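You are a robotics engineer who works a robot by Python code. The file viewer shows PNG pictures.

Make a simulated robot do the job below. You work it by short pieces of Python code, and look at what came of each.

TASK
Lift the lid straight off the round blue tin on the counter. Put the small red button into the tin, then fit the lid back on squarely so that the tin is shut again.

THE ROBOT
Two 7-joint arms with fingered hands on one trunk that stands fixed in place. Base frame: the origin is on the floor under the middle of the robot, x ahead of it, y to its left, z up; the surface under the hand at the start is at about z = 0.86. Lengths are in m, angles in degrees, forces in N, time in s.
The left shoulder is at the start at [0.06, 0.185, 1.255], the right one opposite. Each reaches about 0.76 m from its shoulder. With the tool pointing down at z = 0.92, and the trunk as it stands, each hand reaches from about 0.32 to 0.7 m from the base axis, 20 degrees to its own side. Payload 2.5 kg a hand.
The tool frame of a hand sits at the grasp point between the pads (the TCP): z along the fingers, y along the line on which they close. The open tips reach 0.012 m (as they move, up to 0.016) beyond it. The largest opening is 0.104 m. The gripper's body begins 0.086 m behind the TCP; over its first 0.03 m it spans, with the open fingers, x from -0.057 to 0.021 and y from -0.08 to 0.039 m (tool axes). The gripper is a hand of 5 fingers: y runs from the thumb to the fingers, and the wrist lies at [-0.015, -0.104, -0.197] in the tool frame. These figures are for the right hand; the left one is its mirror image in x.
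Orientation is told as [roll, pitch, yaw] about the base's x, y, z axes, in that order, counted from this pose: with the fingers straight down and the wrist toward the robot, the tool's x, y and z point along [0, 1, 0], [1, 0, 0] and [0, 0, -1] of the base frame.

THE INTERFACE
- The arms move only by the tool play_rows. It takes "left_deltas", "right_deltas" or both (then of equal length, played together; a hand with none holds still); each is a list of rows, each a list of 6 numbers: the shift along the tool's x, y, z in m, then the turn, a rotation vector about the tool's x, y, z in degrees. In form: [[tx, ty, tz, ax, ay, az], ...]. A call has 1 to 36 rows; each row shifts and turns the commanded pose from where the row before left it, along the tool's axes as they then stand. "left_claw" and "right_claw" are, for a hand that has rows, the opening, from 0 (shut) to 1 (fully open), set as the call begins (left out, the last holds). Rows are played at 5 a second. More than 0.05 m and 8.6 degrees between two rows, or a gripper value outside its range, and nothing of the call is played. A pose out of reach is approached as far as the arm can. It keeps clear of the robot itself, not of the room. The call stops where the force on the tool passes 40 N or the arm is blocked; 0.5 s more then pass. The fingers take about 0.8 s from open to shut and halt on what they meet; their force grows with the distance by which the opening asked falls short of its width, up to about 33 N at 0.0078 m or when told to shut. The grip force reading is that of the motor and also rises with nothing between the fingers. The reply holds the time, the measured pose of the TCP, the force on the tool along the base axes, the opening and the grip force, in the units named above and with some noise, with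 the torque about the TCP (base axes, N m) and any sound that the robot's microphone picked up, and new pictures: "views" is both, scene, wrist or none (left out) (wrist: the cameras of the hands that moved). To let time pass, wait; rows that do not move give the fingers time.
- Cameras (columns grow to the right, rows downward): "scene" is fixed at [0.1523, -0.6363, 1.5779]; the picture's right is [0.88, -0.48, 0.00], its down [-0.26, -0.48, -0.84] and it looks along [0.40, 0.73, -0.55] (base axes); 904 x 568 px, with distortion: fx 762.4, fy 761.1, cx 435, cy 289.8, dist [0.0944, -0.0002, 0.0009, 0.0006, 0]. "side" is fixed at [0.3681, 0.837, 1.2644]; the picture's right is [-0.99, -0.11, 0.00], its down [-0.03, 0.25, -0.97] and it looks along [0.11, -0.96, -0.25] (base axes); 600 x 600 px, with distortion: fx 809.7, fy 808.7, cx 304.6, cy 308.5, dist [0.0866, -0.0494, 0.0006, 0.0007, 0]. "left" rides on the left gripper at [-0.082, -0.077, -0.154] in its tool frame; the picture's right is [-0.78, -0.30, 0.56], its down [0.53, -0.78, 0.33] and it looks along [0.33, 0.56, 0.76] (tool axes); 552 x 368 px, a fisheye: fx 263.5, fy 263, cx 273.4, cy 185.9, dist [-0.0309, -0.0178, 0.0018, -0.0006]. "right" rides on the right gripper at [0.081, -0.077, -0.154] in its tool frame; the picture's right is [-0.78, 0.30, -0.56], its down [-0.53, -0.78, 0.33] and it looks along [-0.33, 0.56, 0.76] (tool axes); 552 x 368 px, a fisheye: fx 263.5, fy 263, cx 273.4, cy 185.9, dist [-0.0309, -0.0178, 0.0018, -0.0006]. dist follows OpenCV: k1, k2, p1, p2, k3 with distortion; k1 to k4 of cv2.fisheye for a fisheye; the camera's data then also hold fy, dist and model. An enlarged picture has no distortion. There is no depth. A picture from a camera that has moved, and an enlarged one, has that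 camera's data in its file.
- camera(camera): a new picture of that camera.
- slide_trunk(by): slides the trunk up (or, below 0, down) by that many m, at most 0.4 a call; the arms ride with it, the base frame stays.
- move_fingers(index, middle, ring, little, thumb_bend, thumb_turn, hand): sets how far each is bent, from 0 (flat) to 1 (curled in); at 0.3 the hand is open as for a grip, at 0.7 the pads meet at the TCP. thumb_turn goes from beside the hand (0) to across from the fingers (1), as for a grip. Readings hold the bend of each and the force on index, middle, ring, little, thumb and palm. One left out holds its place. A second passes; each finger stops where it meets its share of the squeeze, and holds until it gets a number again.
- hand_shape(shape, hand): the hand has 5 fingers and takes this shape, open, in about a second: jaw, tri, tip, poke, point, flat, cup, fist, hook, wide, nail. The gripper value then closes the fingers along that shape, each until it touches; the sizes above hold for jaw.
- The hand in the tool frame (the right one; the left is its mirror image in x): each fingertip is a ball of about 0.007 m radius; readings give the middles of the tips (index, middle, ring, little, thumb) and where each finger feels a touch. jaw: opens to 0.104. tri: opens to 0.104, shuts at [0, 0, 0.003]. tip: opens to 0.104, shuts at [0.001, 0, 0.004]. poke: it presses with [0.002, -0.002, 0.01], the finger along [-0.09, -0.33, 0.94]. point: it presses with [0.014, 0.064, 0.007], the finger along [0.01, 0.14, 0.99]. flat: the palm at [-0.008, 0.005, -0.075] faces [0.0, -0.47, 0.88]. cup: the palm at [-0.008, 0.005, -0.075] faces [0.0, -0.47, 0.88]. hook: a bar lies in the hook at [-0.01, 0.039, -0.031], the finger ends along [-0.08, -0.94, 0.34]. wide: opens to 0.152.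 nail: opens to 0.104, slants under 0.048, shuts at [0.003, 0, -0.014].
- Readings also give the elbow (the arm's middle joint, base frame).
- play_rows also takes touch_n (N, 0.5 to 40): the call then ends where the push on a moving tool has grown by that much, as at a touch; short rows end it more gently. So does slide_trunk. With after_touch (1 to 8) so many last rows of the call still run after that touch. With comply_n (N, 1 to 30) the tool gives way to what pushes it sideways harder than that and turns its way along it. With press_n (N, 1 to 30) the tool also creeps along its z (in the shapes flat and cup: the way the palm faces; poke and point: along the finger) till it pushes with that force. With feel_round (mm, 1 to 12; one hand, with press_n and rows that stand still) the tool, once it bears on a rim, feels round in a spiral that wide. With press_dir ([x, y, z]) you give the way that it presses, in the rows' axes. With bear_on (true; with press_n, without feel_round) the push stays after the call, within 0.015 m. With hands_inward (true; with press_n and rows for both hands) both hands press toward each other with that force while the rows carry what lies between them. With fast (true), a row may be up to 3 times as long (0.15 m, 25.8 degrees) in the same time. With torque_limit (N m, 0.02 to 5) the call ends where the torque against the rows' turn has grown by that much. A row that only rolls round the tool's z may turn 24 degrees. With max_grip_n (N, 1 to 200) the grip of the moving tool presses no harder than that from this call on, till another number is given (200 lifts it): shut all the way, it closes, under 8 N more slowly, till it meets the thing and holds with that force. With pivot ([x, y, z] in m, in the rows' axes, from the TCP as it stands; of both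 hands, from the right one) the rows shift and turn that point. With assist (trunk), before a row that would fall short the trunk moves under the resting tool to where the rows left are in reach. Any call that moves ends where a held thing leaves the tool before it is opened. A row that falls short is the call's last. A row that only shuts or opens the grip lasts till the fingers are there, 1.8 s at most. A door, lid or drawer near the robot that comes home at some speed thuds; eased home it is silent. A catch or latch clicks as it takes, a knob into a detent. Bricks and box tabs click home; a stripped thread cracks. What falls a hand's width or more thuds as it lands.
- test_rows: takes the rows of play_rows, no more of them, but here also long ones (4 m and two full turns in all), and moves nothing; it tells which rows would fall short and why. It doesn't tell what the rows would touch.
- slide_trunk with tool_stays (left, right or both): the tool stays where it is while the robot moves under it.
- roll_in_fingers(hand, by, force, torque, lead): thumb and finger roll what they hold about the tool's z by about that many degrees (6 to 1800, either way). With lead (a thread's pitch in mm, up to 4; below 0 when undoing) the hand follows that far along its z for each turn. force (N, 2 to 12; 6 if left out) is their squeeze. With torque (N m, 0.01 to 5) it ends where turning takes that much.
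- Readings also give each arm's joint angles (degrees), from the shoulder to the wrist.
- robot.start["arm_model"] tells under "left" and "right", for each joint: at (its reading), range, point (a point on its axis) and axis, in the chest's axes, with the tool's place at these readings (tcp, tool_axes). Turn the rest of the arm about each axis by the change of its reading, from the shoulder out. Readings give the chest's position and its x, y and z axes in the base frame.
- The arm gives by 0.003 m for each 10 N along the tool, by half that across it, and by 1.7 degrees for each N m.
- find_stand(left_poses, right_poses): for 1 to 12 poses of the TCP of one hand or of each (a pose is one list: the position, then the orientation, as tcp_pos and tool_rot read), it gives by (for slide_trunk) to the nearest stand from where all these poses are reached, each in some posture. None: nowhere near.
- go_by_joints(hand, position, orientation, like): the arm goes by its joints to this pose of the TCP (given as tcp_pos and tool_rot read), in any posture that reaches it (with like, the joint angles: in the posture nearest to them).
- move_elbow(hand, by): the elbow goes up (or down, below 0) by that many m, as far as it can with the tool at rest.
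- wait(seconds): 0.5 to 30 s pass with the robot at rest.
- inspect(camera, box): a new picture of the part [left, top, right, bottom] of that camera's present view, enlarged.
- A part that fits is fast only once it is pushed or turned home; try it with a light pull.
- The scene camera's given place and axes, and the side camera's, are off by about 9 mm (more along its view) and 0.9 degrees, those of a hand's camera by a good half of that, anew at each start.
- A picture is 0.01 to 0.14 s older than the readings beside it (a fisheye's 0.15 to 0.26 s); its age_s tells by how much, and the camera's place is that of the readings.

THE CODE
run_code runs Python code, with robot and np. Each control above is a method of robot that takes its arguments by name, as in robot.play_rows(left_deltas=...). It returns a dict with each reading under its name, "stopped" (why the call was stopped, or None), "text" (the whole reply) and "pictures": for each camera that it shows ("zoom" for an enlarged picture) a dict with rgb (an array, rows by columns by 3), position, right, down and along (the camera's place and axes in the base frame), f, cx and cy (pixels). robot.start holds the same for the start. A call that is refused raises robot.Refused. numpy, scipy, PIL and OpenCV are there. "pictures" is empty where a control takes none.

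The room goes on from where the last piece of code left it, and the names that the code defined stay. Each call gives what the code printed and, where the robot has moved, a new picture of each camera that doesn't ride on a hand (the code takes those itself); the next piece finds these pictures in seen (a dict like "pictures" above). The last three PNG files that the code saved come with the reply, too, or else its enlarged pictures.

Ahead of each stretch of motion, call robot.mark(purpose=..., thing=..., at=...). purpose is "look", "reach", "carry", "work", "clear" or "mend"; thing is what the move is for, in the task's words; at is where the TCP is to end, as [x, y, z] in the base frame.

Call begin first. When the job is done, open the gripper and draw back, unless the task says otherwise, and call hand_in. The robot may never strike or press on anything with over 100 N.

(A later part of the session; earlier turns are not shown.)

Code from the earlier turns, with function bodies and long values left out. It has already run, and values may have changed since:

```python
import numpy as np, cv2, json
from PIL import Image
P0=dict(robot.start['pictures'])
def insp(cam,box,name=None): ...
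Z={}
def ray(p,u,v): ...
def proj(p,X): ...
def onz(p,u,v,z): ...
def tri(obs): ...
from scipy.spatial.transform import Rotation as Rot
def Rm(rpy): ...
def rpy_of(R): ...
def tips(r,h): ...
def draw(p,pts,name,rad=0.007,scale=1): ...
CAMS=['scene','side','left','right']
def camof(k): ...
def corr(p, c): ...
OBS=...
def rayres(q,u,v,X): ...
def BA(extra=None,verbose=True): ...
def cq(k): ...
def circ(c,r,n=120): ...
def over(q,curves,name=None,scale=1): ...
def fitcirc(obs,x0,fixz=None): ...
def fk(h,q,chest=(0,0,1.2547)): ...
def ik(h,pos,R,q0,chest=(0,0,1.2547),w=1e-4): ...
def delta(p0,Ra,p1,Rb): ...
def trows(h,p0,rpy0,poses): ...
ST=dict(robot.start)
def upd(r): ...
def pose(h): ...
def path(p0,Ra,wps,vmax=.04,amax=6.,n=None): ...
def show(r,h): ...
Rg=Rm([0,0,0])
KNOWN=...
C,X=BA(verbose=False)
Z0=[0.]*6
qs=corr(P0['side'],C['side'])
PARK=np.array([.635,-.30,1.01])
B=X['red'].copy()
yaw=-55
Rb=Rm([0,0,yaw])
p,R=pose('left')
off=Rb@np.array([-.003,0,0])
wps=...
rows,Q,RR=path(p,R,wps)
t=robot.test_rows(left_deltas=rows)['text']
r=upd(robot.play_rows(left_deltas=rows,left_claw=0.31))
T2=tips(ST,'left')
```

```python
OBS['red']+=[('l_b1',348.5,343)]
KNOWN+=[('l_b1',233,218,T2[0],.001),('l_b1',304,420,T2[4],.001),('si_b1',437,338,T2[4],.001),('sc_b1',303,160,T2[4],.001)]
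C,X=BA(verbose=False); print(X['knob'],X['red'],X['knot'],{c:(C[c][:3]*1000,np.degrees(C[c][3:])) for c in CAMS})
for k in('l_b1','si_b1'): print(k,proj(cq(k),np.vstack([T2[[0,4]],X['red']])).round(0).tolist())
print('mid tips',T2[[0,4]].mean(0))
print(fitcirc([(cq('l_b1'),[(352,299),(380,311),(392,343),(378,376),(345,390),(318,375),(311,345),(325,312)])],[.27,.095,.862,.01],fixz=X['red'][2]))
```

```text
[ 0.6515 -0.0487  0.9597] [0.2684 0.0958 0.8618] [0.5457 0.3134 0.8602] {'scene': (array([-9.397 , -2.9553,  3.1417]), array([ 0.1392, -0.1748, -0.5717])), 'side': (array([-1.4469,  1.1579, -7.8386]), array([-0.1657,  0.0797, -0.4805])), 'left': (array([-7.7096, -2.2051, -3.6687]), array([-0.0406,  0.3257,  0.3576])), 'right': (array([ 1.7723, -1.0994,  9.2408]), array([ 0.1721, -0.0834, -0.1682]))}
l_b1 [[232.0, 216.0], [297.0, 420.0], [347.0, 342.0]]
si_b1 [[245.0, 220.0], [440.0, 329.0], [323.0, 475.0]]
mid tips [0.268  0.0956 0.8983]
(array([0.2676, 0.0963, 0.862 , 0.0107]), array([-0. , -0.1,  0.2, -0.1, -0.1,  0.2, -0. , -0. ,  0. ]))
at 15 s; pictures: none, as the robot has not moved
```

```python
p,R=pose('left')
tgt=p+np.array([0,0.0003,-.025])
rows,_,_=path(p,R,[(tgt,Rb)],n=4)
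r=upd(robot.play_rows(left_deltas=rows,touch_n=3)); print(r['stopped'],r['left_tcp_pos'],r['left_ft_force'],r['left_finger forces'])
r=upd(robot.play_rows(left_deltas=[Z0]*4,press_n=3)); show(r,'left'); print([l for l in r['text'].split('\n') if not l.startswith(('left_','right_'))])
T3=tips(ST,'left'); print(T3[[0,4]])
Z['l_b2']=insp('left',[215,160,335,280],'l_b2')
Z['si_b2']=insp('side',[445,470,535,560],'si_b2')
```

```text
None [0.2695, 0.096, 0.8579] [0.7, -0.5, -0.3] [0.1, 0.1, 0.1, 0.0, 0.0, 0.0]
stopped: None clock 17.8
   left_tcp_pos [0.27, 0.0966, 0.8529]
   left_tool_rot [0.1, -0.3, -55.0]
   left_ft_force [-0.2, 0.6, 0.8]
   left_mean force [-0.13, 0.12, 0.11]
   left_ft_torque [0.03, 0.04, -0.02]
   left_grip_width 0.0318
   left_grasp_force 0.1
   left_shape nail
   left_bend [0.7, 0.93, 0.95, 0.96, 0.5, 1.0]
   left_finger forces [0.7, 0.1, 0.1, 0.0, 0.0, 0.0]
   left_fingertips [[-0.0026, 0.0234, -0.0137], [0.0089, -0.0028, -0.0472], [0.0246, -0.0076, -0.0551], [0.0368, -0.008, -0.0618], [-0.0024, -0.0243, -0.0153]]
   left_touch [[-0.0054, 0.019, -0.0067], None, None, None, None]
   left_joint angles [20.9, 63.4, -69.6, 130.7, 28.1, -41.0, 19.1]
   left_elbow [0.1154, 0.4172, 1.1251]
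   right_touch [[0.0045, 0.0086, 0.0033], [-0.0096, 0.01, 0.0032], None, None, [-0.0001, -0.01, 0.0031]]
   chest position [0.0009, -0.0009, 1.2503]
['clock: 17.8', "left joints allow a turn about the tool's z of: [260.0, -80.0]", 'trunk travel left (down, up): [-0.645, 0.295]', 'chest position: [0.0009, -0.0009, 1.2503]', 'chest axes: [[1.0, 0.0, -0.0001], [0.0, 1.0, 0.0001], [0.0001, -0.0001, 1.0]]']
[[0.2812 0.076  0.8667]
 [0.254  0.1152 0.8681]]
l_b2 (552, 552, 3) {'position': [0.159, 0.1158, 1.0069], 'right': [-0.8031, -0.2033, -0.5601], 'down': [-0.0055, 0.9425, -0.3342], 'along': [0.5959, -0.2654, -0.7579], 'f': 1129.2, 'cx': 268.1, 'cy': 115.9, 'age_s': 0.227}
si_b2 (600, 600, 3) {'position': [0.3681, 0.837, 1.2644], 'right': [-0.9934, -0.1148, 0.0], 'down': [-0.0284, 0.2453, -0.969], 'along': [0.1113, -0.9626, -0.2469], 'f': 5447.8, 'cx': -934.1, 'cy': -1076.4, 'age_s': 0.114}
at 18 s; pictures: scene, side, l_b2.png, si_b2.png
```

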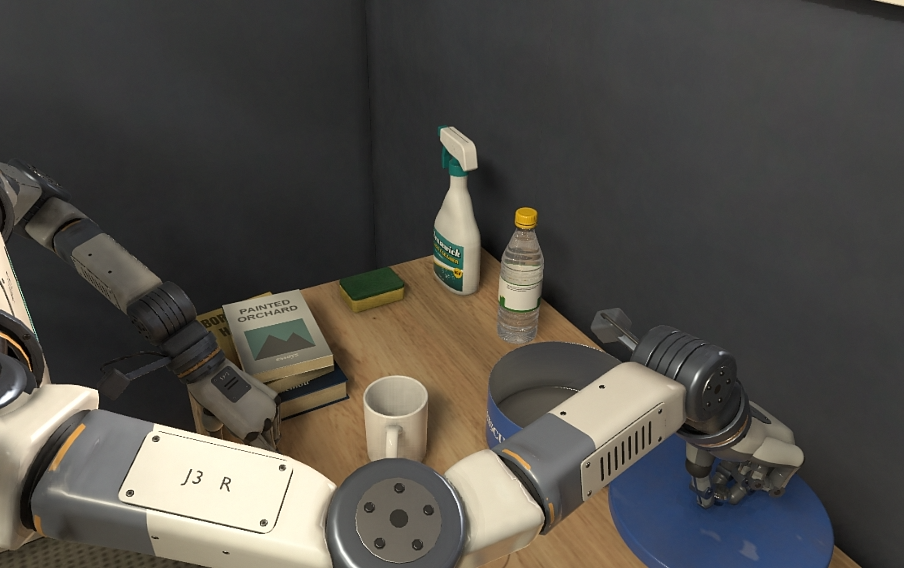

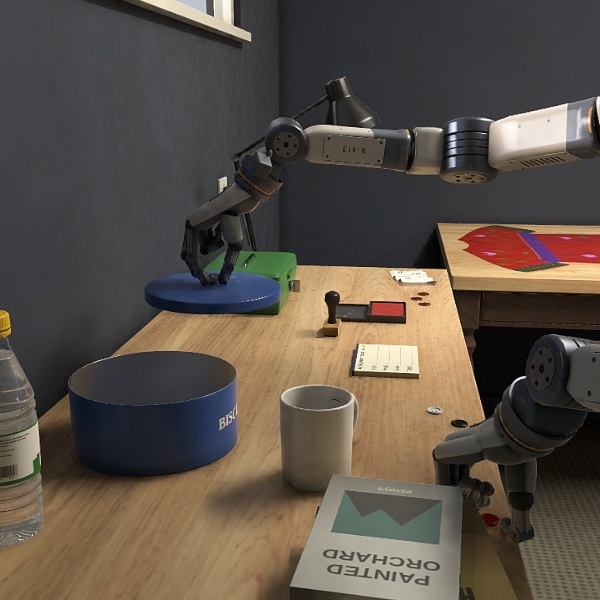

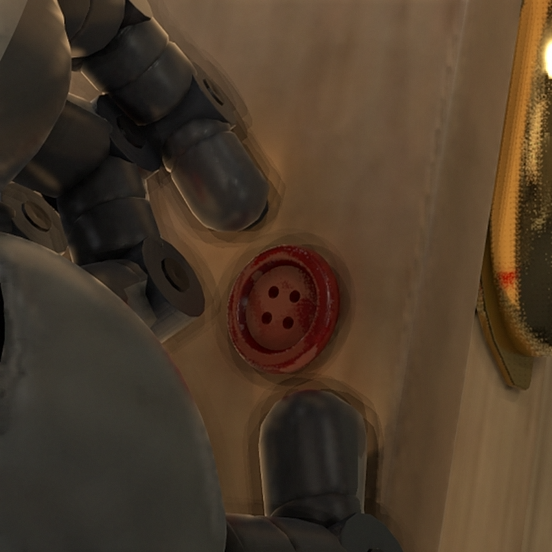

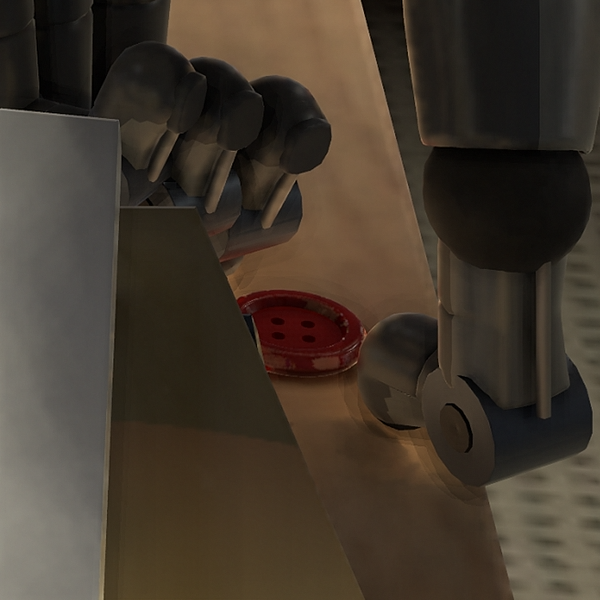

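```python
r=upd(robot.play_rows(left_deltas=[Z0]*4,press_n=3)); print(r['left_tcp_pos'],r['left_ft_force'],r['left_finger forces'],r.get('left_touch'))
r=upd(robot.play_rows(left_deltas=[Z0]*8,left_claw=0.0,max_grip_n=5,press_n=3)); show(r,'left'); print(r['right_grasp_force'])
Z['l_b3']=insp('left',[215,160,335,280],'l_b3')
Z['si_b3']=insp('side',[445,470,535,560],'si_b3')
```

```text
[0.271, 0.0963, 0.8523] [0.3, 0.1, 3.3] [2.4, 0.1, 0.1, 0.0, 0.5, 0.0] [[-0.0056, 0.0191, -0.0068], None, None, None, [-0.0008, -0.0238, -0.0074]]
stopped: None clock 20.8
   left_tcp_pos [0.2712, 0.0965, 0.8535]
   left_tool_rot [0.1, -0.3, -55.0]
   left_ft_force [0.2, 0.6, 3.1]
   left_mean force [0.29, 0.09, 3.54]
   left_ft_torque [0.02, 0.0, 0.0]
   left_grip_width 0.0163
   left_grasp_force 4.5
   left_shape nail
   left_bend [0.73, 0.99, 1.0, 1.0, 0.5, 1.0]
   left_finger forces [6.7, 0.0, 0.2, 0.0, 6.5, 0.1]
   left_fingertips [[-0.0031, 0.0154, -0.0144], [0.01, -0.0029, -0.0559], [0.0258, -0.0077, -0.0629], [0.0357, -0.0076, -0.0684], [-0.003, -0.0168, -0.0151]]
   left_touch [[-0.0019, 0.0098, -0.0092], None, None, None, [-0.0017, -0.0121, -0.0083]]
   left_joint angles [20.9, 63.4, -69.6, 130.8, 28.0, -41.0, 19.1]
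   left_elbow [0.1177, 0.417, 1.1244]
   right_touch [[0.0056, 0.008, 0.0032], [-0.0102, 0.0106, 0.0034], None, None, [0.0003, -0.0101, 0.0021]]
   chest position [0.0008, -0.0009, 1.2503]
20.0
l_b3 (552, 552, 3) {'position': [0.1588, 0.1157, 1.0069], 'right': [-0.8033, -0.2031, -0.5599], 'down': [-0.0056, 0.9426, -0.3339], 'along': [0.5956, -0.2652, -0.7582], 'f': 1129.2, 'cx': 268.1, 'cy': 115.9, 'age_s': 0.209}
si_b3 (600, 600, 3) {'position': [0.3681, 0.837, 1.2644], 'right': [-0.9934, -0.1148, 0.0], 'down': [-0.0284, 0.2453, -0.969], 'along': [0.1113, -0.9626, -0.2469], 'f': 5447.8, 'cx': -934.1, 'cy': -1076.4, 'age_s': 0.095}
at 21 s; pictures: scene, side, l_b3.png, si_b3.png
```

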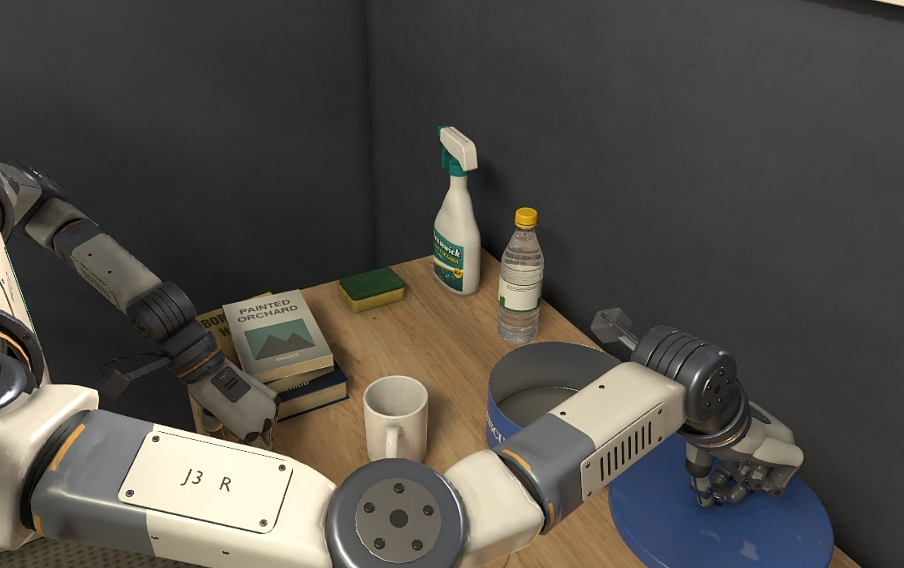

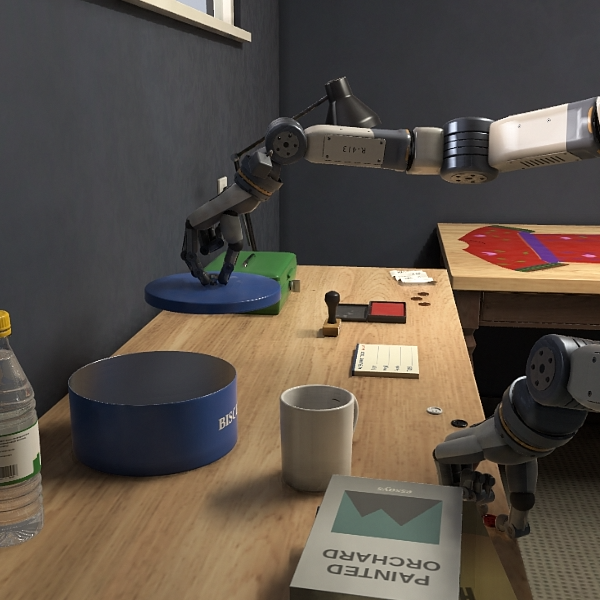

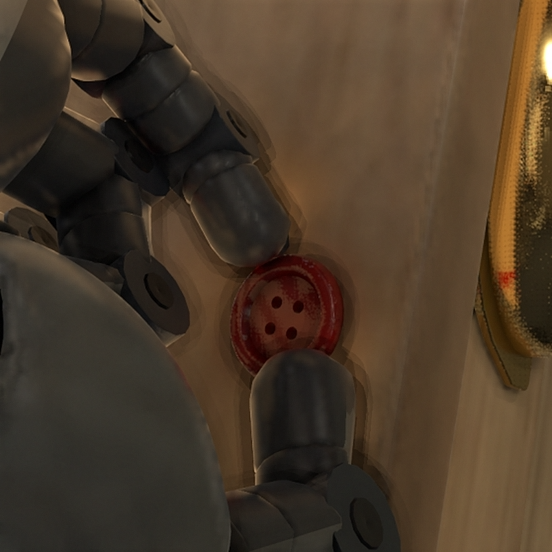

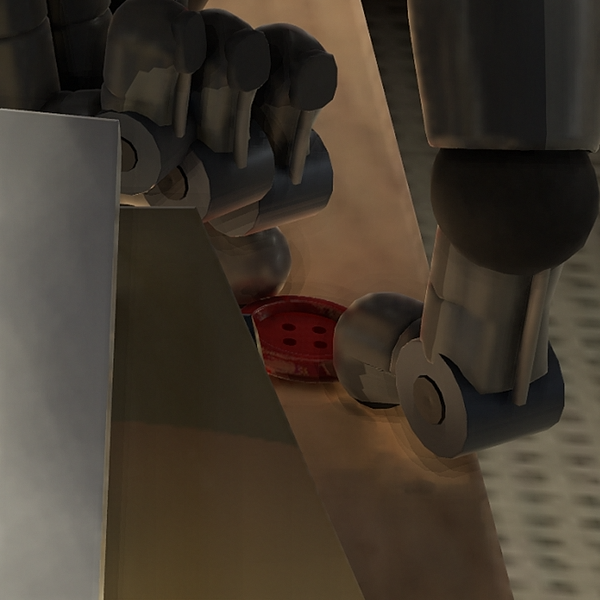

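```python
robot.mark(purpose='carry',thing='small red button',at=[0.64,-0.04,0.865])
r=upd(robot.play_rows(left_deltas=[[0,0,-d,0,0,0] for d in(.004,.008,.008,.008)])); show(r,'left')
Z['l_b4']=insp('left',[215,160,335,280],'l_b4')
Z['si_b4']=insp('side',[445,450,535,540],'si_b4')
```

```text
stopped: None clock 22.0
   left_tcp_pos [0.2709, 0.0966, 0.8801]
   left_tool_rot [0.1, -0.2, -55.0]
   left_ft_force [-0.8, -0.2, -0.2]
   left_ft_torque [0.02, -0.04, 0.03]
   left_grip_width 0.0155
   left_grasp_force 4.9
   left_shape nail
   left_bend [0.73, 1.0, 1.0, 1.0, 0.5, 1.0]
   left_finger forces [4.8, 0.0, 0.0, 0.1, 4.9, 0.0]
   left_fingertips [[-0.0025, 0.0156, -0.0127], [0.009, -0.0023, -0.0574], [0.0253, -0.0049, -0.0634], [0.0373, -0.0066, -0.069], [-0.003, -0.0168, -0.0151]]
   left_touch [[0.0002, 0.0099, -0.0079], None, None, None, [0.0, -0.0123, -0.0068]]
   left_joint angles [23.1, 65.7, -68.0, 135.8, 31.4, -44.5, 19.7]
   left_elbow [0.1167, 0.4234, 1.1367]
   right_touch [[0.0051, 0.0087, 0.003], [-0.0104, 0.0097, 0.0029], None, None, [0.0005, -0.0102, 0.0023]]
   chest position [0.0009, -0.0009, 1.2503]
l_b4 (552, 552, 3) {'position': [0.158, 0.1149, 1.0333], 'right': [-0.8042, -0.2022, -0.559], 'down': [-0.0051, 0.9426, -0.3337], 'along': [0.5944, -0.2656, -0.759], 'f': 1129.2, 'cx': 268.1, 'cy': 115.9, 'age_s': 0.204}
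si_b4 (600, 600, 3) {'position': [0.3681, 0.837, 1.2644], 'right': [-0.9934, -0.1148, 0.0], 'down': [-0.0284, 0.2453, -0.969], 'along': [0.1113, -0.9626, -0.2469], 'f': 5442.8, 'cx': -934.1, 'cy': -943.1, 'age_s': 0.124}
at 22 s; pictures: scene, side, l_b4.png, si_b4.png
```

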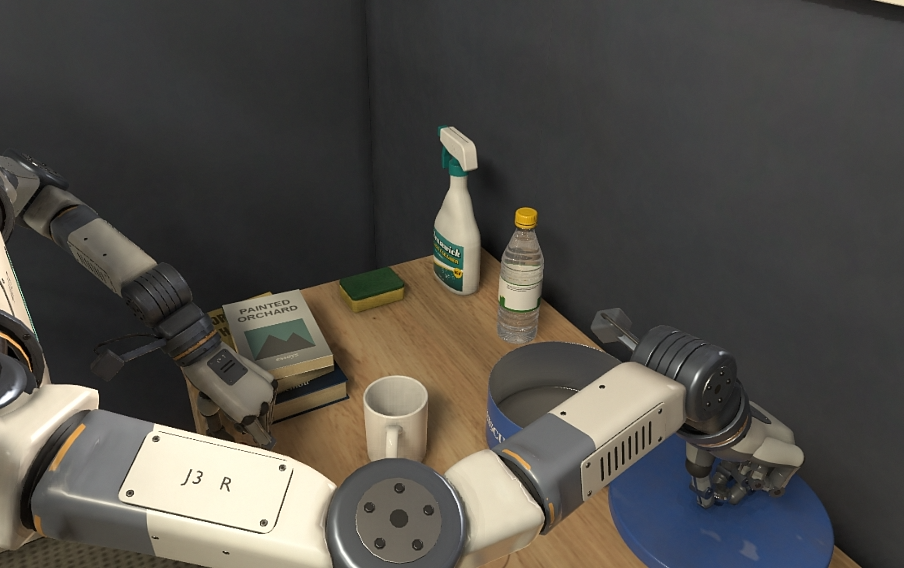

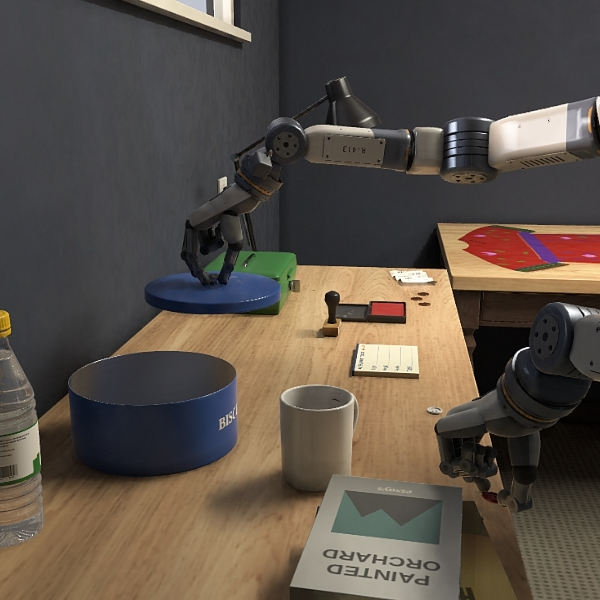

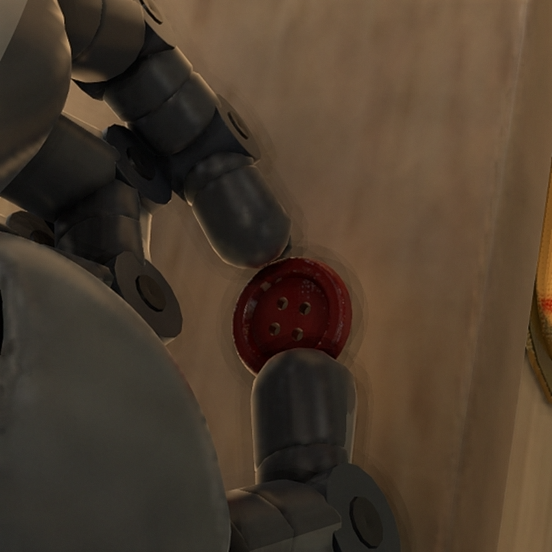

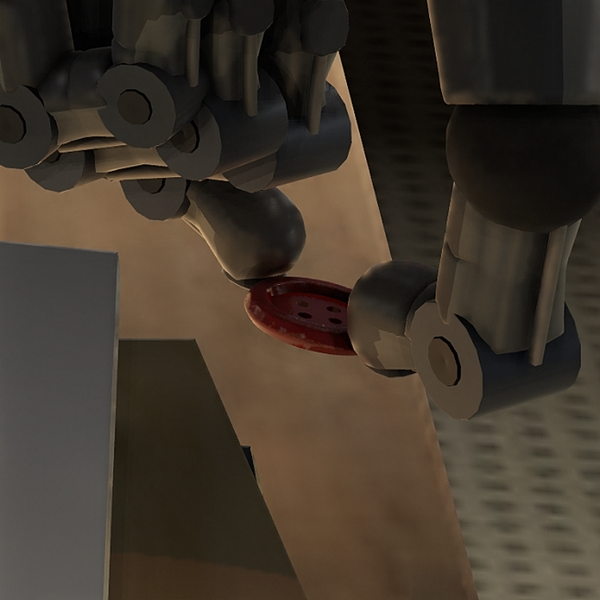

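```python
Z['si_prof']=insp('side',[160,120,320,300],'si_prof')
Z['si_rim']=insp('side',[55,320,255,490],'si_rim')
p,R=pose('left')
def Ryp(yaw,pitch): return Rot.from_euler('z',yaw,degrees=True).as_matrix()@Rm([0,pitch,0])
for yaw,pitch,P in((-15,-5,[.63,-.045,.86]),(-15,-8,[.635,-.045,.86]),(-15,-10,[.64,-.048,.86]),(-15,-12,[.645,-.05,.86]),(-15,-15,[.655,-.053,.86]),(-15,0,[.62,-.04,.86])):
    Rt=Ryp(yaw,pitch); P=np.array(P)
    wps=[(np.array([.325,.088,.965]),Rm([0,0,-50])),(np.array([.45,.04,1.01]),Ryp(-35,pitch*.4)),(np.array([P[0],P[1],.975]),Rt)]
    rows,Q,RR=path(p,R,wps)
    r2,_,_=path(Q[-1],Rt,[(P,Rt)],vmax=.03)
    q,e,a=ik('left',P,Rt,np.array([60,0,-65,40,30,-40,30.]),(0,0,1.2503))
    print(yaw,pitch,P,len(rows),robot.test_rows(left_deltas=rows+r2)['text'].split('\n')[0],q.round(0),round(e,1))
```

```text
si_prof (600, 600, 3) {'position': [0.3681, 0.837, 1.2644], 'right': [-0.9934, -0.1148, 0.0], 'down': [-0.0284, 0.2453, -0.969], 'along': [0.1113, -0.9626, -0.2469], 'f': 2706.6, 'cx': 515.3, 'cy': 628.2, 'age_s': 0.124}
si_rim (600, 600, 3) {'position': [0.3681, 0.837, 1.2644], 'right': [-0.9934, -0.1148, 0.0], 'down': [-0.0284, 0.2453, -0.969], 'along': [0.1113, -0.9626, -0.2469], 'f': 2448.6, 'cx': 749.3, 'cy': 9.2, 'age_s': 0.124}
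-15 -5 [ 0.63  -0.045  0.86 ] 15 every row is in reach [ 64. -16. -61.   9.  35. -30.  21.] 0.7
-15 -8 [ 0.635 -0.045  0.86 ] 15 every row is in reach [ 62. -13. -64.  16.  32. -29.  28.] 0.0
-15 -10 [ 0.64  -0.048  0.86 ] 15 every row is in reach [ 63. -16. -64.   9.  32. -24.  26.] 0.4
-15 -12 [ 0.645 -0.05   0.86 ] 15 every row is in reach [ 62. -16. -65.   9.  29. -21.  29.] 1.5
-15 -15 [ 0.655 -0.053  0.86 ] 16 left hand would fall short: row 21 (row 21: the arm is stretched; short by 0.006 m and 0.0 degrees; the last pose is in reach with the trunk moved by -0.15 m; with assist the robot looks for a place from which the rows are in reach) [ 61. -16. -66.   9.  24. -17.  36.] 5.5
-15 0 [ 0.62 -0.04  0.86] 14 every row is in reach [ 65. -16. -59.   9.  38. -35.  17.] 1.5
at 22 s; pictures: scene, side, si_prof.png, si_rim.png
```

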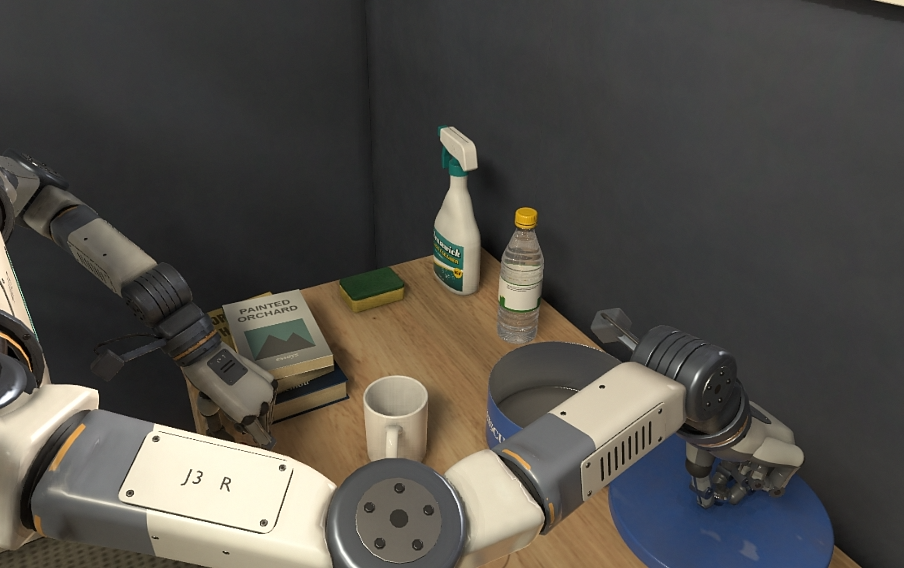

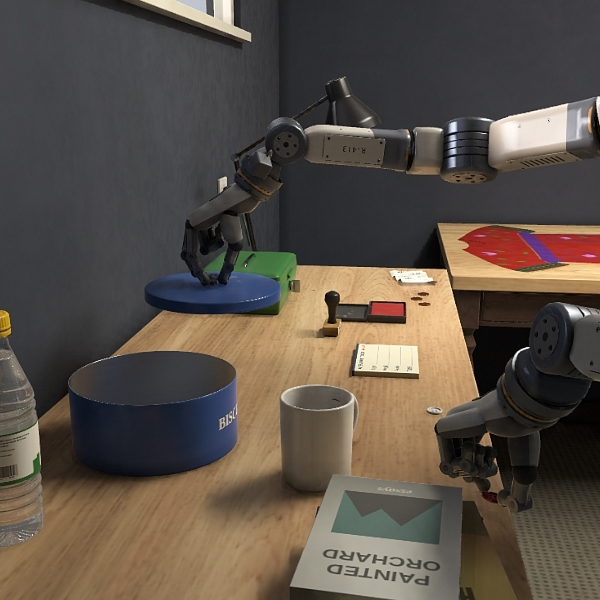

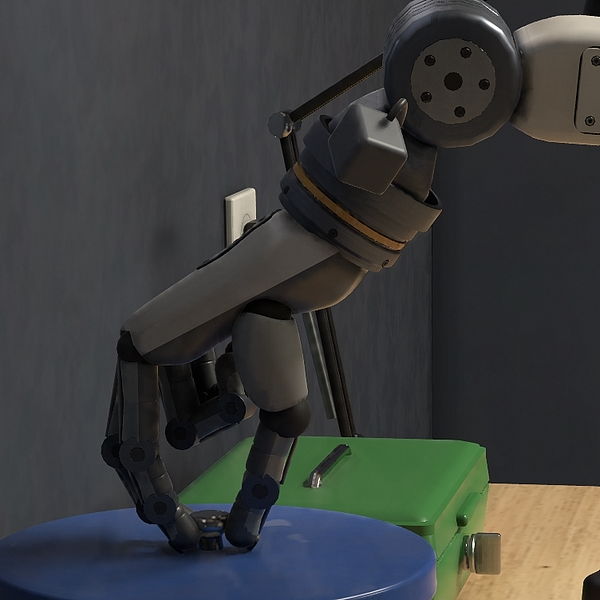

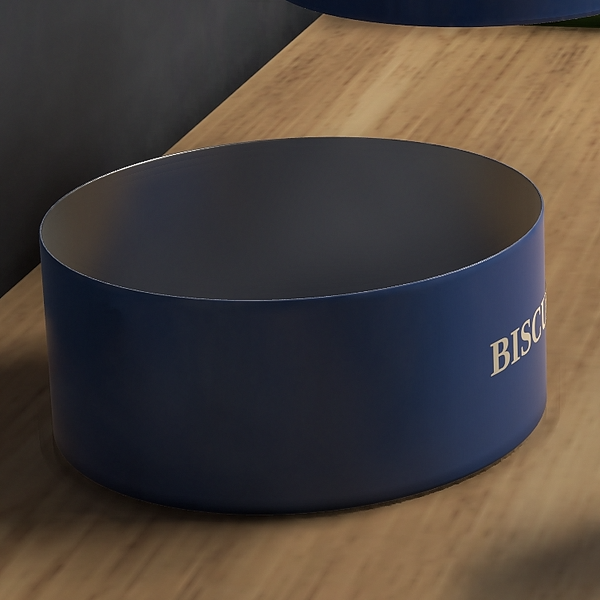

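```python
p,R=pose('left')
Rt=Ryp(-15,-4); PT=np.array([.625,-.039,.895])
wps=[(np.array([.322,.088,.962]),Rm([0,0,-50])),(np.array([.44,.045,1.005]),Ryp(-35,-1.5)),(np.array([.585,-.024,.995]),Ryp(-18,-3.5)),(np.array([.624,-.0385,.955]),Rt),(PT,Rt)]
rows,Q,RR=path(p,R,wps,vmax=.035)
print(Q.round(3))
t=robot.test_rows(left_deltas=rows+[[float(a) for a in delta(PT,Rt,PT+[0,0,-.04],Rt)]])['text']; print(len(rows),t); assert 'every row' in t
robot.mark(purpose='carry',thing='small red button',at=[.625,-.039,.857])
r=upd(robot.play_rows(left_deltas=rows)); show(r,'left'); print(r['right_tcp_pos'],r['right_grasp_force'])
Z['l_c1']=insp('left',[150,100,420,350],'l_c1')
Z['si_c1']=insp('side',[55,230,315,490],'si_c1')
Z['r_c1']=insp('right',[30,110,190,240],'r_c1')
```

```text
[[ 0.271  0.097  0.88 ]
 [ 0.274  0.097  0.888]
 [ 0.284  0.096  0.911]
 [ 0.299  0.093  0.938]
 [ 0.317  0.089  0.958]
 [ 0.338  0.084  0.973]
 [ 0.364  0.075  0.986]
 [ 0.392  0.064  0.997]
 [ 0.421  0.053  1.004]
 [ 0.449  0.041  1.005]
 [ 0.476  0.029  1.004]
 [ 0.505  0.015  1.003]
 [ 0.533  0.     1.001]
 [ 0.559 -0.013  0.999]
 [ 0.584 -0.023  0.995]
 [ 0.609 -0.033  0.981]
 [ 0.624 -0.039  0.955]
 [ 0.625 -0.039  0.927]
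 [ 0.625 -0.039  0.904]
 [ 0.625 -0.039  0.895]]
19 every row is in reach
left fingertips at the last pose, as now bent (base frame): [[0.637, -0.045, 0.869], [0.62, -0.028, 0.911], [0.622, -0.012, 0.918], [0.624, 0.0, 0.923], [0.606, -0.037, 0.868]]
stopped: None clock 26.2
   left_tcp_pos [0.6235, -0.0379, 0.8958]
   left_tool_rot [0.1, -4.1, -14.9]
   left_ft_force [0.5, -0.3, 0.6]
   left_ft_torque [0.02, 0.02, 0.0]
   left_grip_width 0.0154
   left_grasp_force 5.0
   left_shape nail
   left_bend [0.73, 1.0, 1.0, 1.0, 0.5, 1.0]
   left_finger forces [5.1, 0.0, 0.0, 0.0, 5.2, 0.0]
   left_fingertips [[-0.0042, 0.0143, -0.0137], [0.009, -0.0023, -0.0574], [0.0253, -0.0049, -0.0634], [0.0373, -0.0066, -0.069], [-0.0022, -0.0166, -0.0133]]
   left_touch [[0.0003, 0.0099, -0.0082], None, None, None, [0.0007, -0.0119, -0.0073]]
   left_joint angles [62.2, -3.7, -66.1, 36.8, 33.0, -44.9, 32.1]
   left_elbow [0.3009, 0.1488, 1.1327]
   right_touch [[0.0047, 0.0093, 0.0027], [-0.0098, 0.0102, 0.0031], None, None, [-0.0004, -0.0104, 0.0022]]
   chest position [-0.0006, 0.0001, 1.2503]
[0.6351, -0.299, 1.0118] 20.2
l_c1 (552, 552, 3) {'position': [0.518, -0.0935, 1.0423], 'right': [-0.4486, -0.6833, -0.5762], 'down': [-0.5879, 0.7111, -0.3857], 'along': [0.6733, 0.1657, -0.7206], 'f': 394.4, 'cx': 244.5, 'cy': 180.3, 'age_s': 0.225}
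si_c1 (600, 600, 3) {'position': [0.3681, 0.837, 1.2644], 'right': [-0.9934, -0.1148, 0.0], 'down': [-0.0284, 0.2453, -0.969], 'along': [0.1113, -0.9626, -0.2469], 'f': 1872.4, 'cx': 574.4, 'cy': 181.6, 'age_s': 0.111}
r_c1 (552, 552, 3) {'position': [0.5583, -0.2188, 1.1666], 'right': [0.2977, -0.7758, 0.5564], 'down': [-0.7771, -0.5354, -0.3308], 'along': [0.5545, -0.3339, -0.7622], 'f': 452.3, 'cx': 700.7, 'cy': 309.9, 'age_s': 0.175}
at 26 s; pictures: scene, side, l_c1.png, si_c1.png, r_c1.png
```

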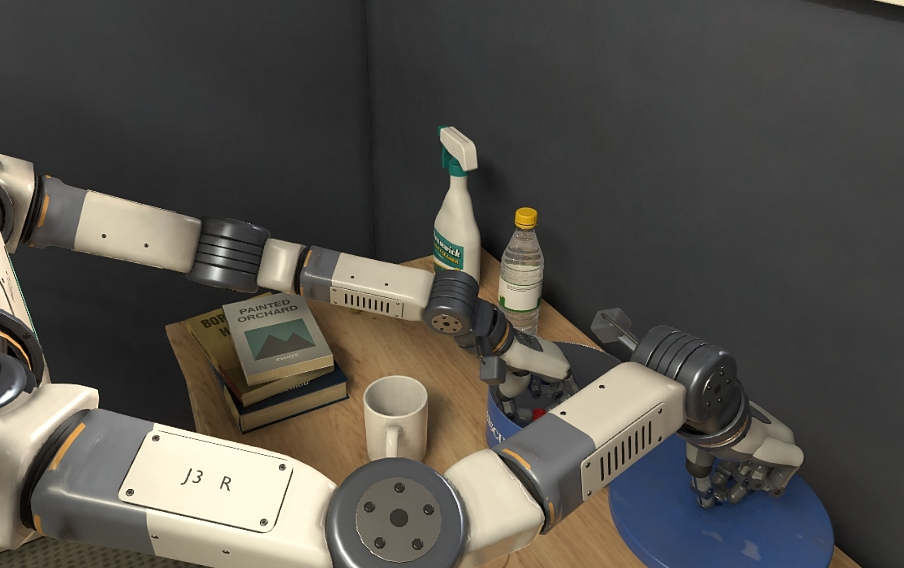

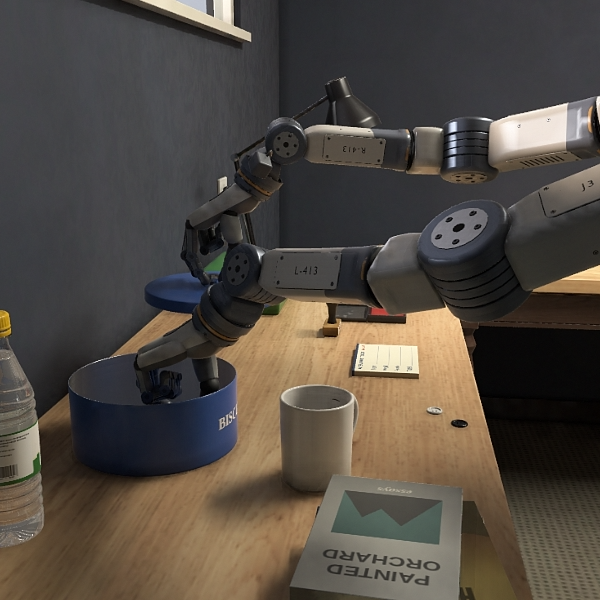

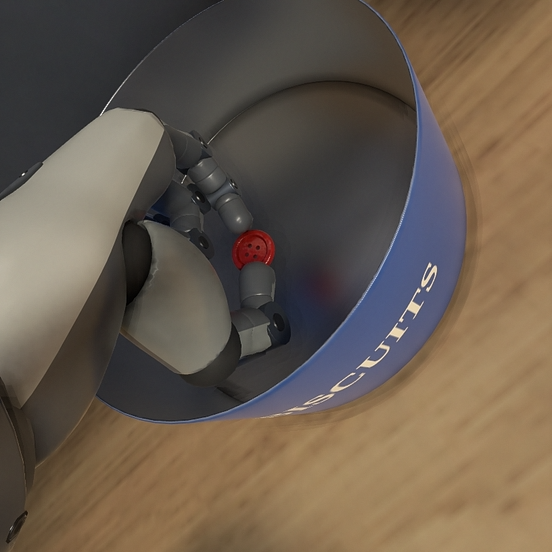

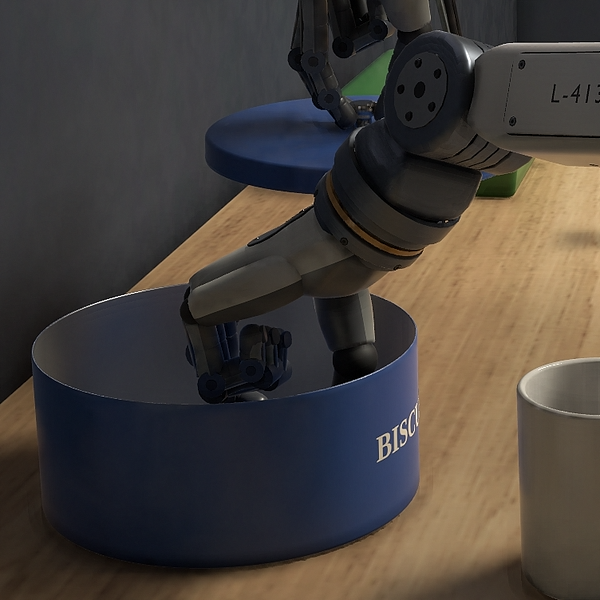

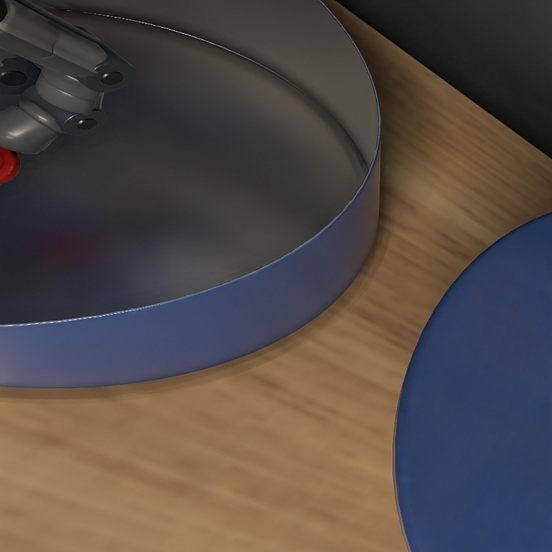

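```python
p,R=pose('left')
rows,_,_=path(p,R,[(np.array([.625,-.040,.860]),R)],n=5)
r=upd(robot.play_rows(left_deltas=rows,touch_n=2)); show(r,'left')
ok=r['left_tcp_pos'][2]<.875
if ok:
    robot.mark(purpose='clear',thing='small red button',at=[.47,.17,1.12])
    r=upd(robot.play_rows(left_deltas=[Z0]*3,left_claw=0.33)); show(r,'left')
Z['l_c2']=insp('left',[150,100,420,350],'l_c2')
Z['si_c2']=insp('side',[55,230,315,490],'si_c2')
```

```text
stopped: None clock 28.2
   left_tcp_pos [0.6256, -0.0413, 0.8597]
   left_tool_rot [0.0, -4.2, -14.9]
   left_ft_force [-0.2, 0.1, 0.1]
   left_ft_torque [0.04, 0.0, -0.01]
   left_grip_width 0.0157
   left_grasp_force 5.3
   left_shape nail
   left_bend [0.73, 1.0, 1.0, 1.0, 0.5, 1.0]
   left_finger forces [5.9, 0.0, 0.0, 0.0, 6.7, 0.0]
   left_fingertips [[-0.0027, 0.0136, -0.0137], [0.009, -0.0023, -0.0574], [0.0253, -0.0049, -0.0634], [0.0373, -0.0066, -0.069], [-0.0022, -0.0166, -0.0133]]
   left_touch [[0.0, 0.0093, -0.0085], None, None, None, [0.0013, -0.012, -0.0069]]
   left_joint angles [62.9, -12.1, -68.6, 17.2, 39.3, -33.3, 25.6]
   left_elbow [0.2958, 0.11, 1.1371]
   right_touch [[0.0047, 0.0097, 0.0047], [-0.0096, 0.0105, 0.003], None, None, [-0.0005, -0.011, 0.0017]]
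   chest position [-0.0008, -0.0001, 1.2506]
stopped: None clock 29.8
   left_tcp_pos [0.6268, -0.0406, 0.8597]
   left_tool_rot [0.0, -4.1, -14.9]
   left_ft_force [-0.1, -0.4, -0.6]
   left_mean force [0.25, -0.03, 0.36]
   left_ft_torque [0.0, 0.0, 0.0]
   left_grip_width 0.0342
   left_grasp_force 0.1
   left_shape nail
   left_bend [0.69, 0.93, 0.95, 0.96, 0.48, 1.0]
   left_finger forces [0.0, 0.0, 0.0, 0.1, 0.0, 0.1]
   left_fingertips [[-0.002, 0.0247, -0.014], [0.0094, -0.004, -0.0472], [0.0251, -0.0059, -0.0561], [0.0366, -0.0079, -0.0618], [-0.0017, -0.0252, -0.0146]]
   left_joint angles [62.9, -12.1, -68.7, 17.1, 39.2, -33.3, 25.7]
   left_elbow [0.2958, 0.11, 1.1371]
   right_touch [[0.0055, 0.0088, 0.004], [-0.0086, 0.0098, 0.003], None, None, [-0.001, -0.0113, 0.0016]]
   chest position [-0.0006, 0.0, 1.2506]
l_c2 (552, 552, 3) {'position': [0.5199, -0.096, 1.0077], 'right': [-0.4485, -0.6853, -0.5738], 'down': [-0.588, 0.7097, -0.3882], 'along': [0.6732, 0.1632, -0.7212], 'f': 394.4, 'cx': 244.5, 'cy': 180.3, 'age_s': 0.209}
si_c2 (600, 600, 3) {'position': [0.3681, 0.837, 1.2644], 'right': [-0.9934, -0.1148, 0.0], 'down': [-0.0284, 0.2453, -0.969], 'along': [0.1113, -0.9626, -0.2469], 'f': 1872.4, 'cx': 574.4, 'cy': 181.6, 'age_s': 0.096}
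at 30 s; pictures: scene, side, l_c2.png, si_c2.png
```

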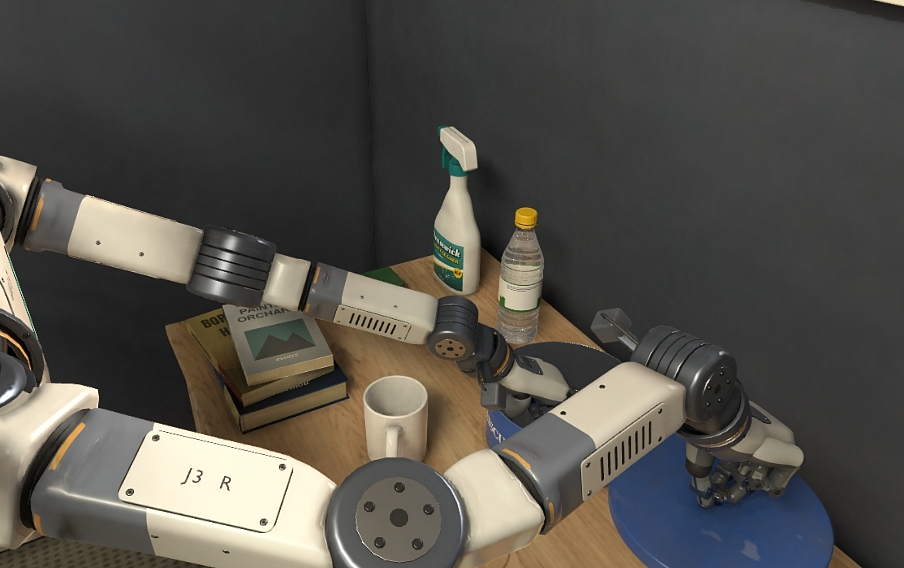

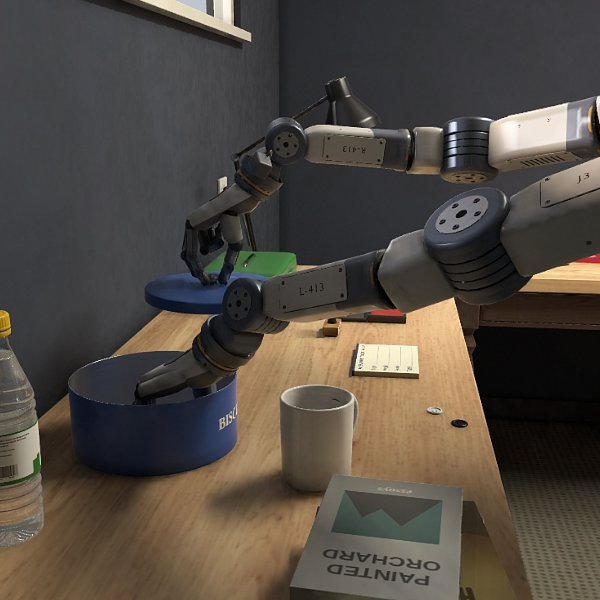

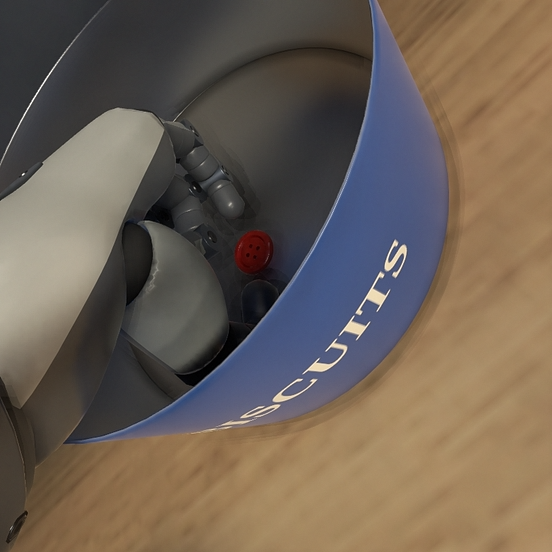

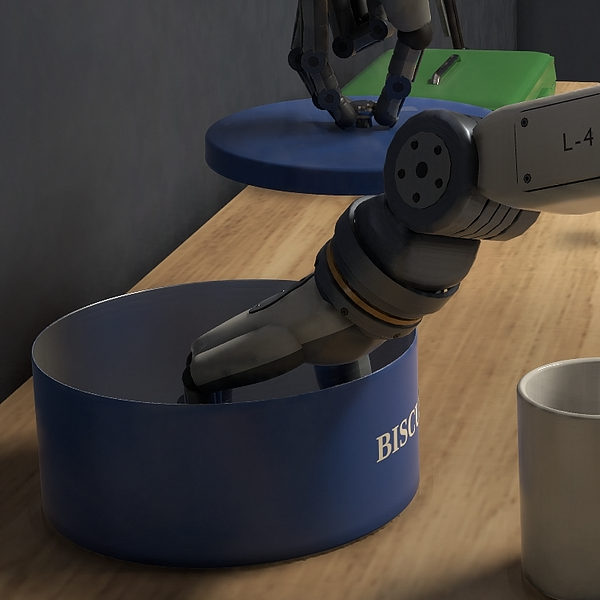

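```python
p,R=pose('left')
REST=np.array([.43,.19,1.09]); Rr=Ryp(-20,0)
wps=[(np.array([.627,-.040,.92]),R),(np.array([.622,-.037,.975]),R),(np.array([.56,.03,1.035]),Ryp(-17,-2.5)),(REST,Rr)]
rows,Q,RR=path(p,R,wps,vmax=.04)
print(Q.round(3))
t=robot.test_rows(left_deltas=rows)['text']; print(len(rows),t); assert 'every row' in t
robot.mark(purpose='clear',thing='small red button, left in the tin',at=REST.tolist())
r=upd(robot.play_rows(left_deltas=rows)); show(r,'left'); show(r,'right')
Z['r_d1']=insp('right',[25,110,185,240],'r_d1')
Z['si_d1']=insp('side',[55,320,255,490],'si_d1')
pl=robot.camera(camera='left')['pictures']['left']; Image.fromarray(pl['rgb']).resize((1104,736),Image.LANCZOS).save('left1.png')
```

```text
[[ 0.627 -0.041  0.86 ]
 [ 0.627 -0.041  0.868]
 [ 0.627 -0.04   0.893]
 [ 0.627 -0.04   0.927]
 [ 0.624 -0.038  0.963]
 [ 0.617 -0.032  0.988]
 [ 0.598 -0.013  1.009]
 [ 0.575  0.013  1.026]
 [ 0.553  0.037  1.039]
 [ 0.534  0.061  1.051]
 [ 0.513  0.085  1.062]
 [ 0.493  0.11   1.072]
 [ 0.472  0.135  1.08 ]
 [ 0.451  0.162  1.086]
 [ 0.435  0.183  1.089]
 [ 0.43   0.19   1.09 ]]
15 every row is in reach
left fingertips at the last pose, as now bent (base frame): [[0.452, 0.18, 1.103], [0.429, 0.2, 1.136], [0.433, 0.216, 1.145], [0.435, 0.228, 1.151], [0.406, 0.197, 1.104]]
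stopped: None clock 33.3
   left_tcp_pos [0.4298, 0.1897, 1.0905]
   left_tool_rot [-0.1, -0.1, -19.8]
   left_ft_force [-0.2, 0.4, -0.1]
   left_ft_torque [-0.01, 0.01, -0.03]
   left_grip_width 0.034
   left_grasp_force 0.0
   left_shape nail
   left_bend [0.69, 0.93, 0.95, 0.96, 0.48, 1.0]
   left_finger forces [0.1, 0.0, 0.0, 0.0, 0.1, 0.0]
   left_fingertips [[-0.002, 0.0247, -0.014], [0.0094, -0.004, -0.0472], [0.0251, -0.0071, -0.0554], [0.0366, -0.0079, -0.0618], [-0.0017, -0.0252, -0.0146]]
   left_joint angles [68.8, 68.6, -57.4, 124.1, 70.6, -73.5, 34.0]
   left_elbow [0.1709, 0.4316, 1.2186]
   right_touch [[0.0051, 0.0088, 0.0037], [-0.009, 0.0104, 0.0026], None, None, [0.0, -0.0108, 0.0017]]
   chest position [0.0012, 0.0009, 1.2518]
stopped: None clock 33.3
   right_tcp_pos [0.6351, -0.299, 1.0117]
   right_tool_rot [0.0, 0.0, 0.1]
   right_ft_force [-0.8, -0.5, -0.5]
   right_ft_torque [0.02, 0.0, 0.03]
   right_grip_width 0.0115
   right_grasp_force 20.1
   right_shape tri
   right_bend [0.69, 0.67, 1.0, 1.0, 0.65, 1.0]
   right_finger forces [16.3, 15.4, 0.0, 0.0, 21.3, 0.0]
   right_fingertips [[0.008, 0.01, 0.0029], [-0.0089, 0.0121, 0.0035], [-0.0252, -0.0037, -0.0659], [-0.0371, -0.0049, -0.0699], [0.0002, -0.0137, 0.0023]]
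   right_touch [[0.0051, 0.0088, 0.0037], [-0.009, 0.0104, 0.0026], None, None, [0.0, -0.0108, 0.0017]]
   right_joint angles [72.8, 39.7, -63.2, 54.1, -117.2, 58.2, -167.7]
   right_elbow [0.2732, -0.3438, 1.1936]
   chest position [0.0012, 0.0009, 1.2518]
r_d1 (552, 552, 3) {'position': [0.5584, -0.2189, 1.1666], 'right': [0.2977, -0.776, 0.5561], 'down': [-0.7771, -0.5352, -0.3309], 'along': [0.5544, -0.3337, -0.7624], 'f': 430.4, 'cx': 702.8, 'cy': 309.5, 'age_s': 0.16}
si_d1 (600, 600, 3) {'position': [0.3681, 0.837, 1.2644], 'right': [-0.9934, -0.1148, 0.0], 'down': [-0.0284, 0.2453, -0.969], 'along': [0.1113, -0.9626, -0.2469], 'f': 2448.6, 'cx': 749.3, 'cy': 9.2, 'age_s': 0.096}
at 33 s; pictures: scene, side, r_d1.png, si_d1.png, left1.png
```

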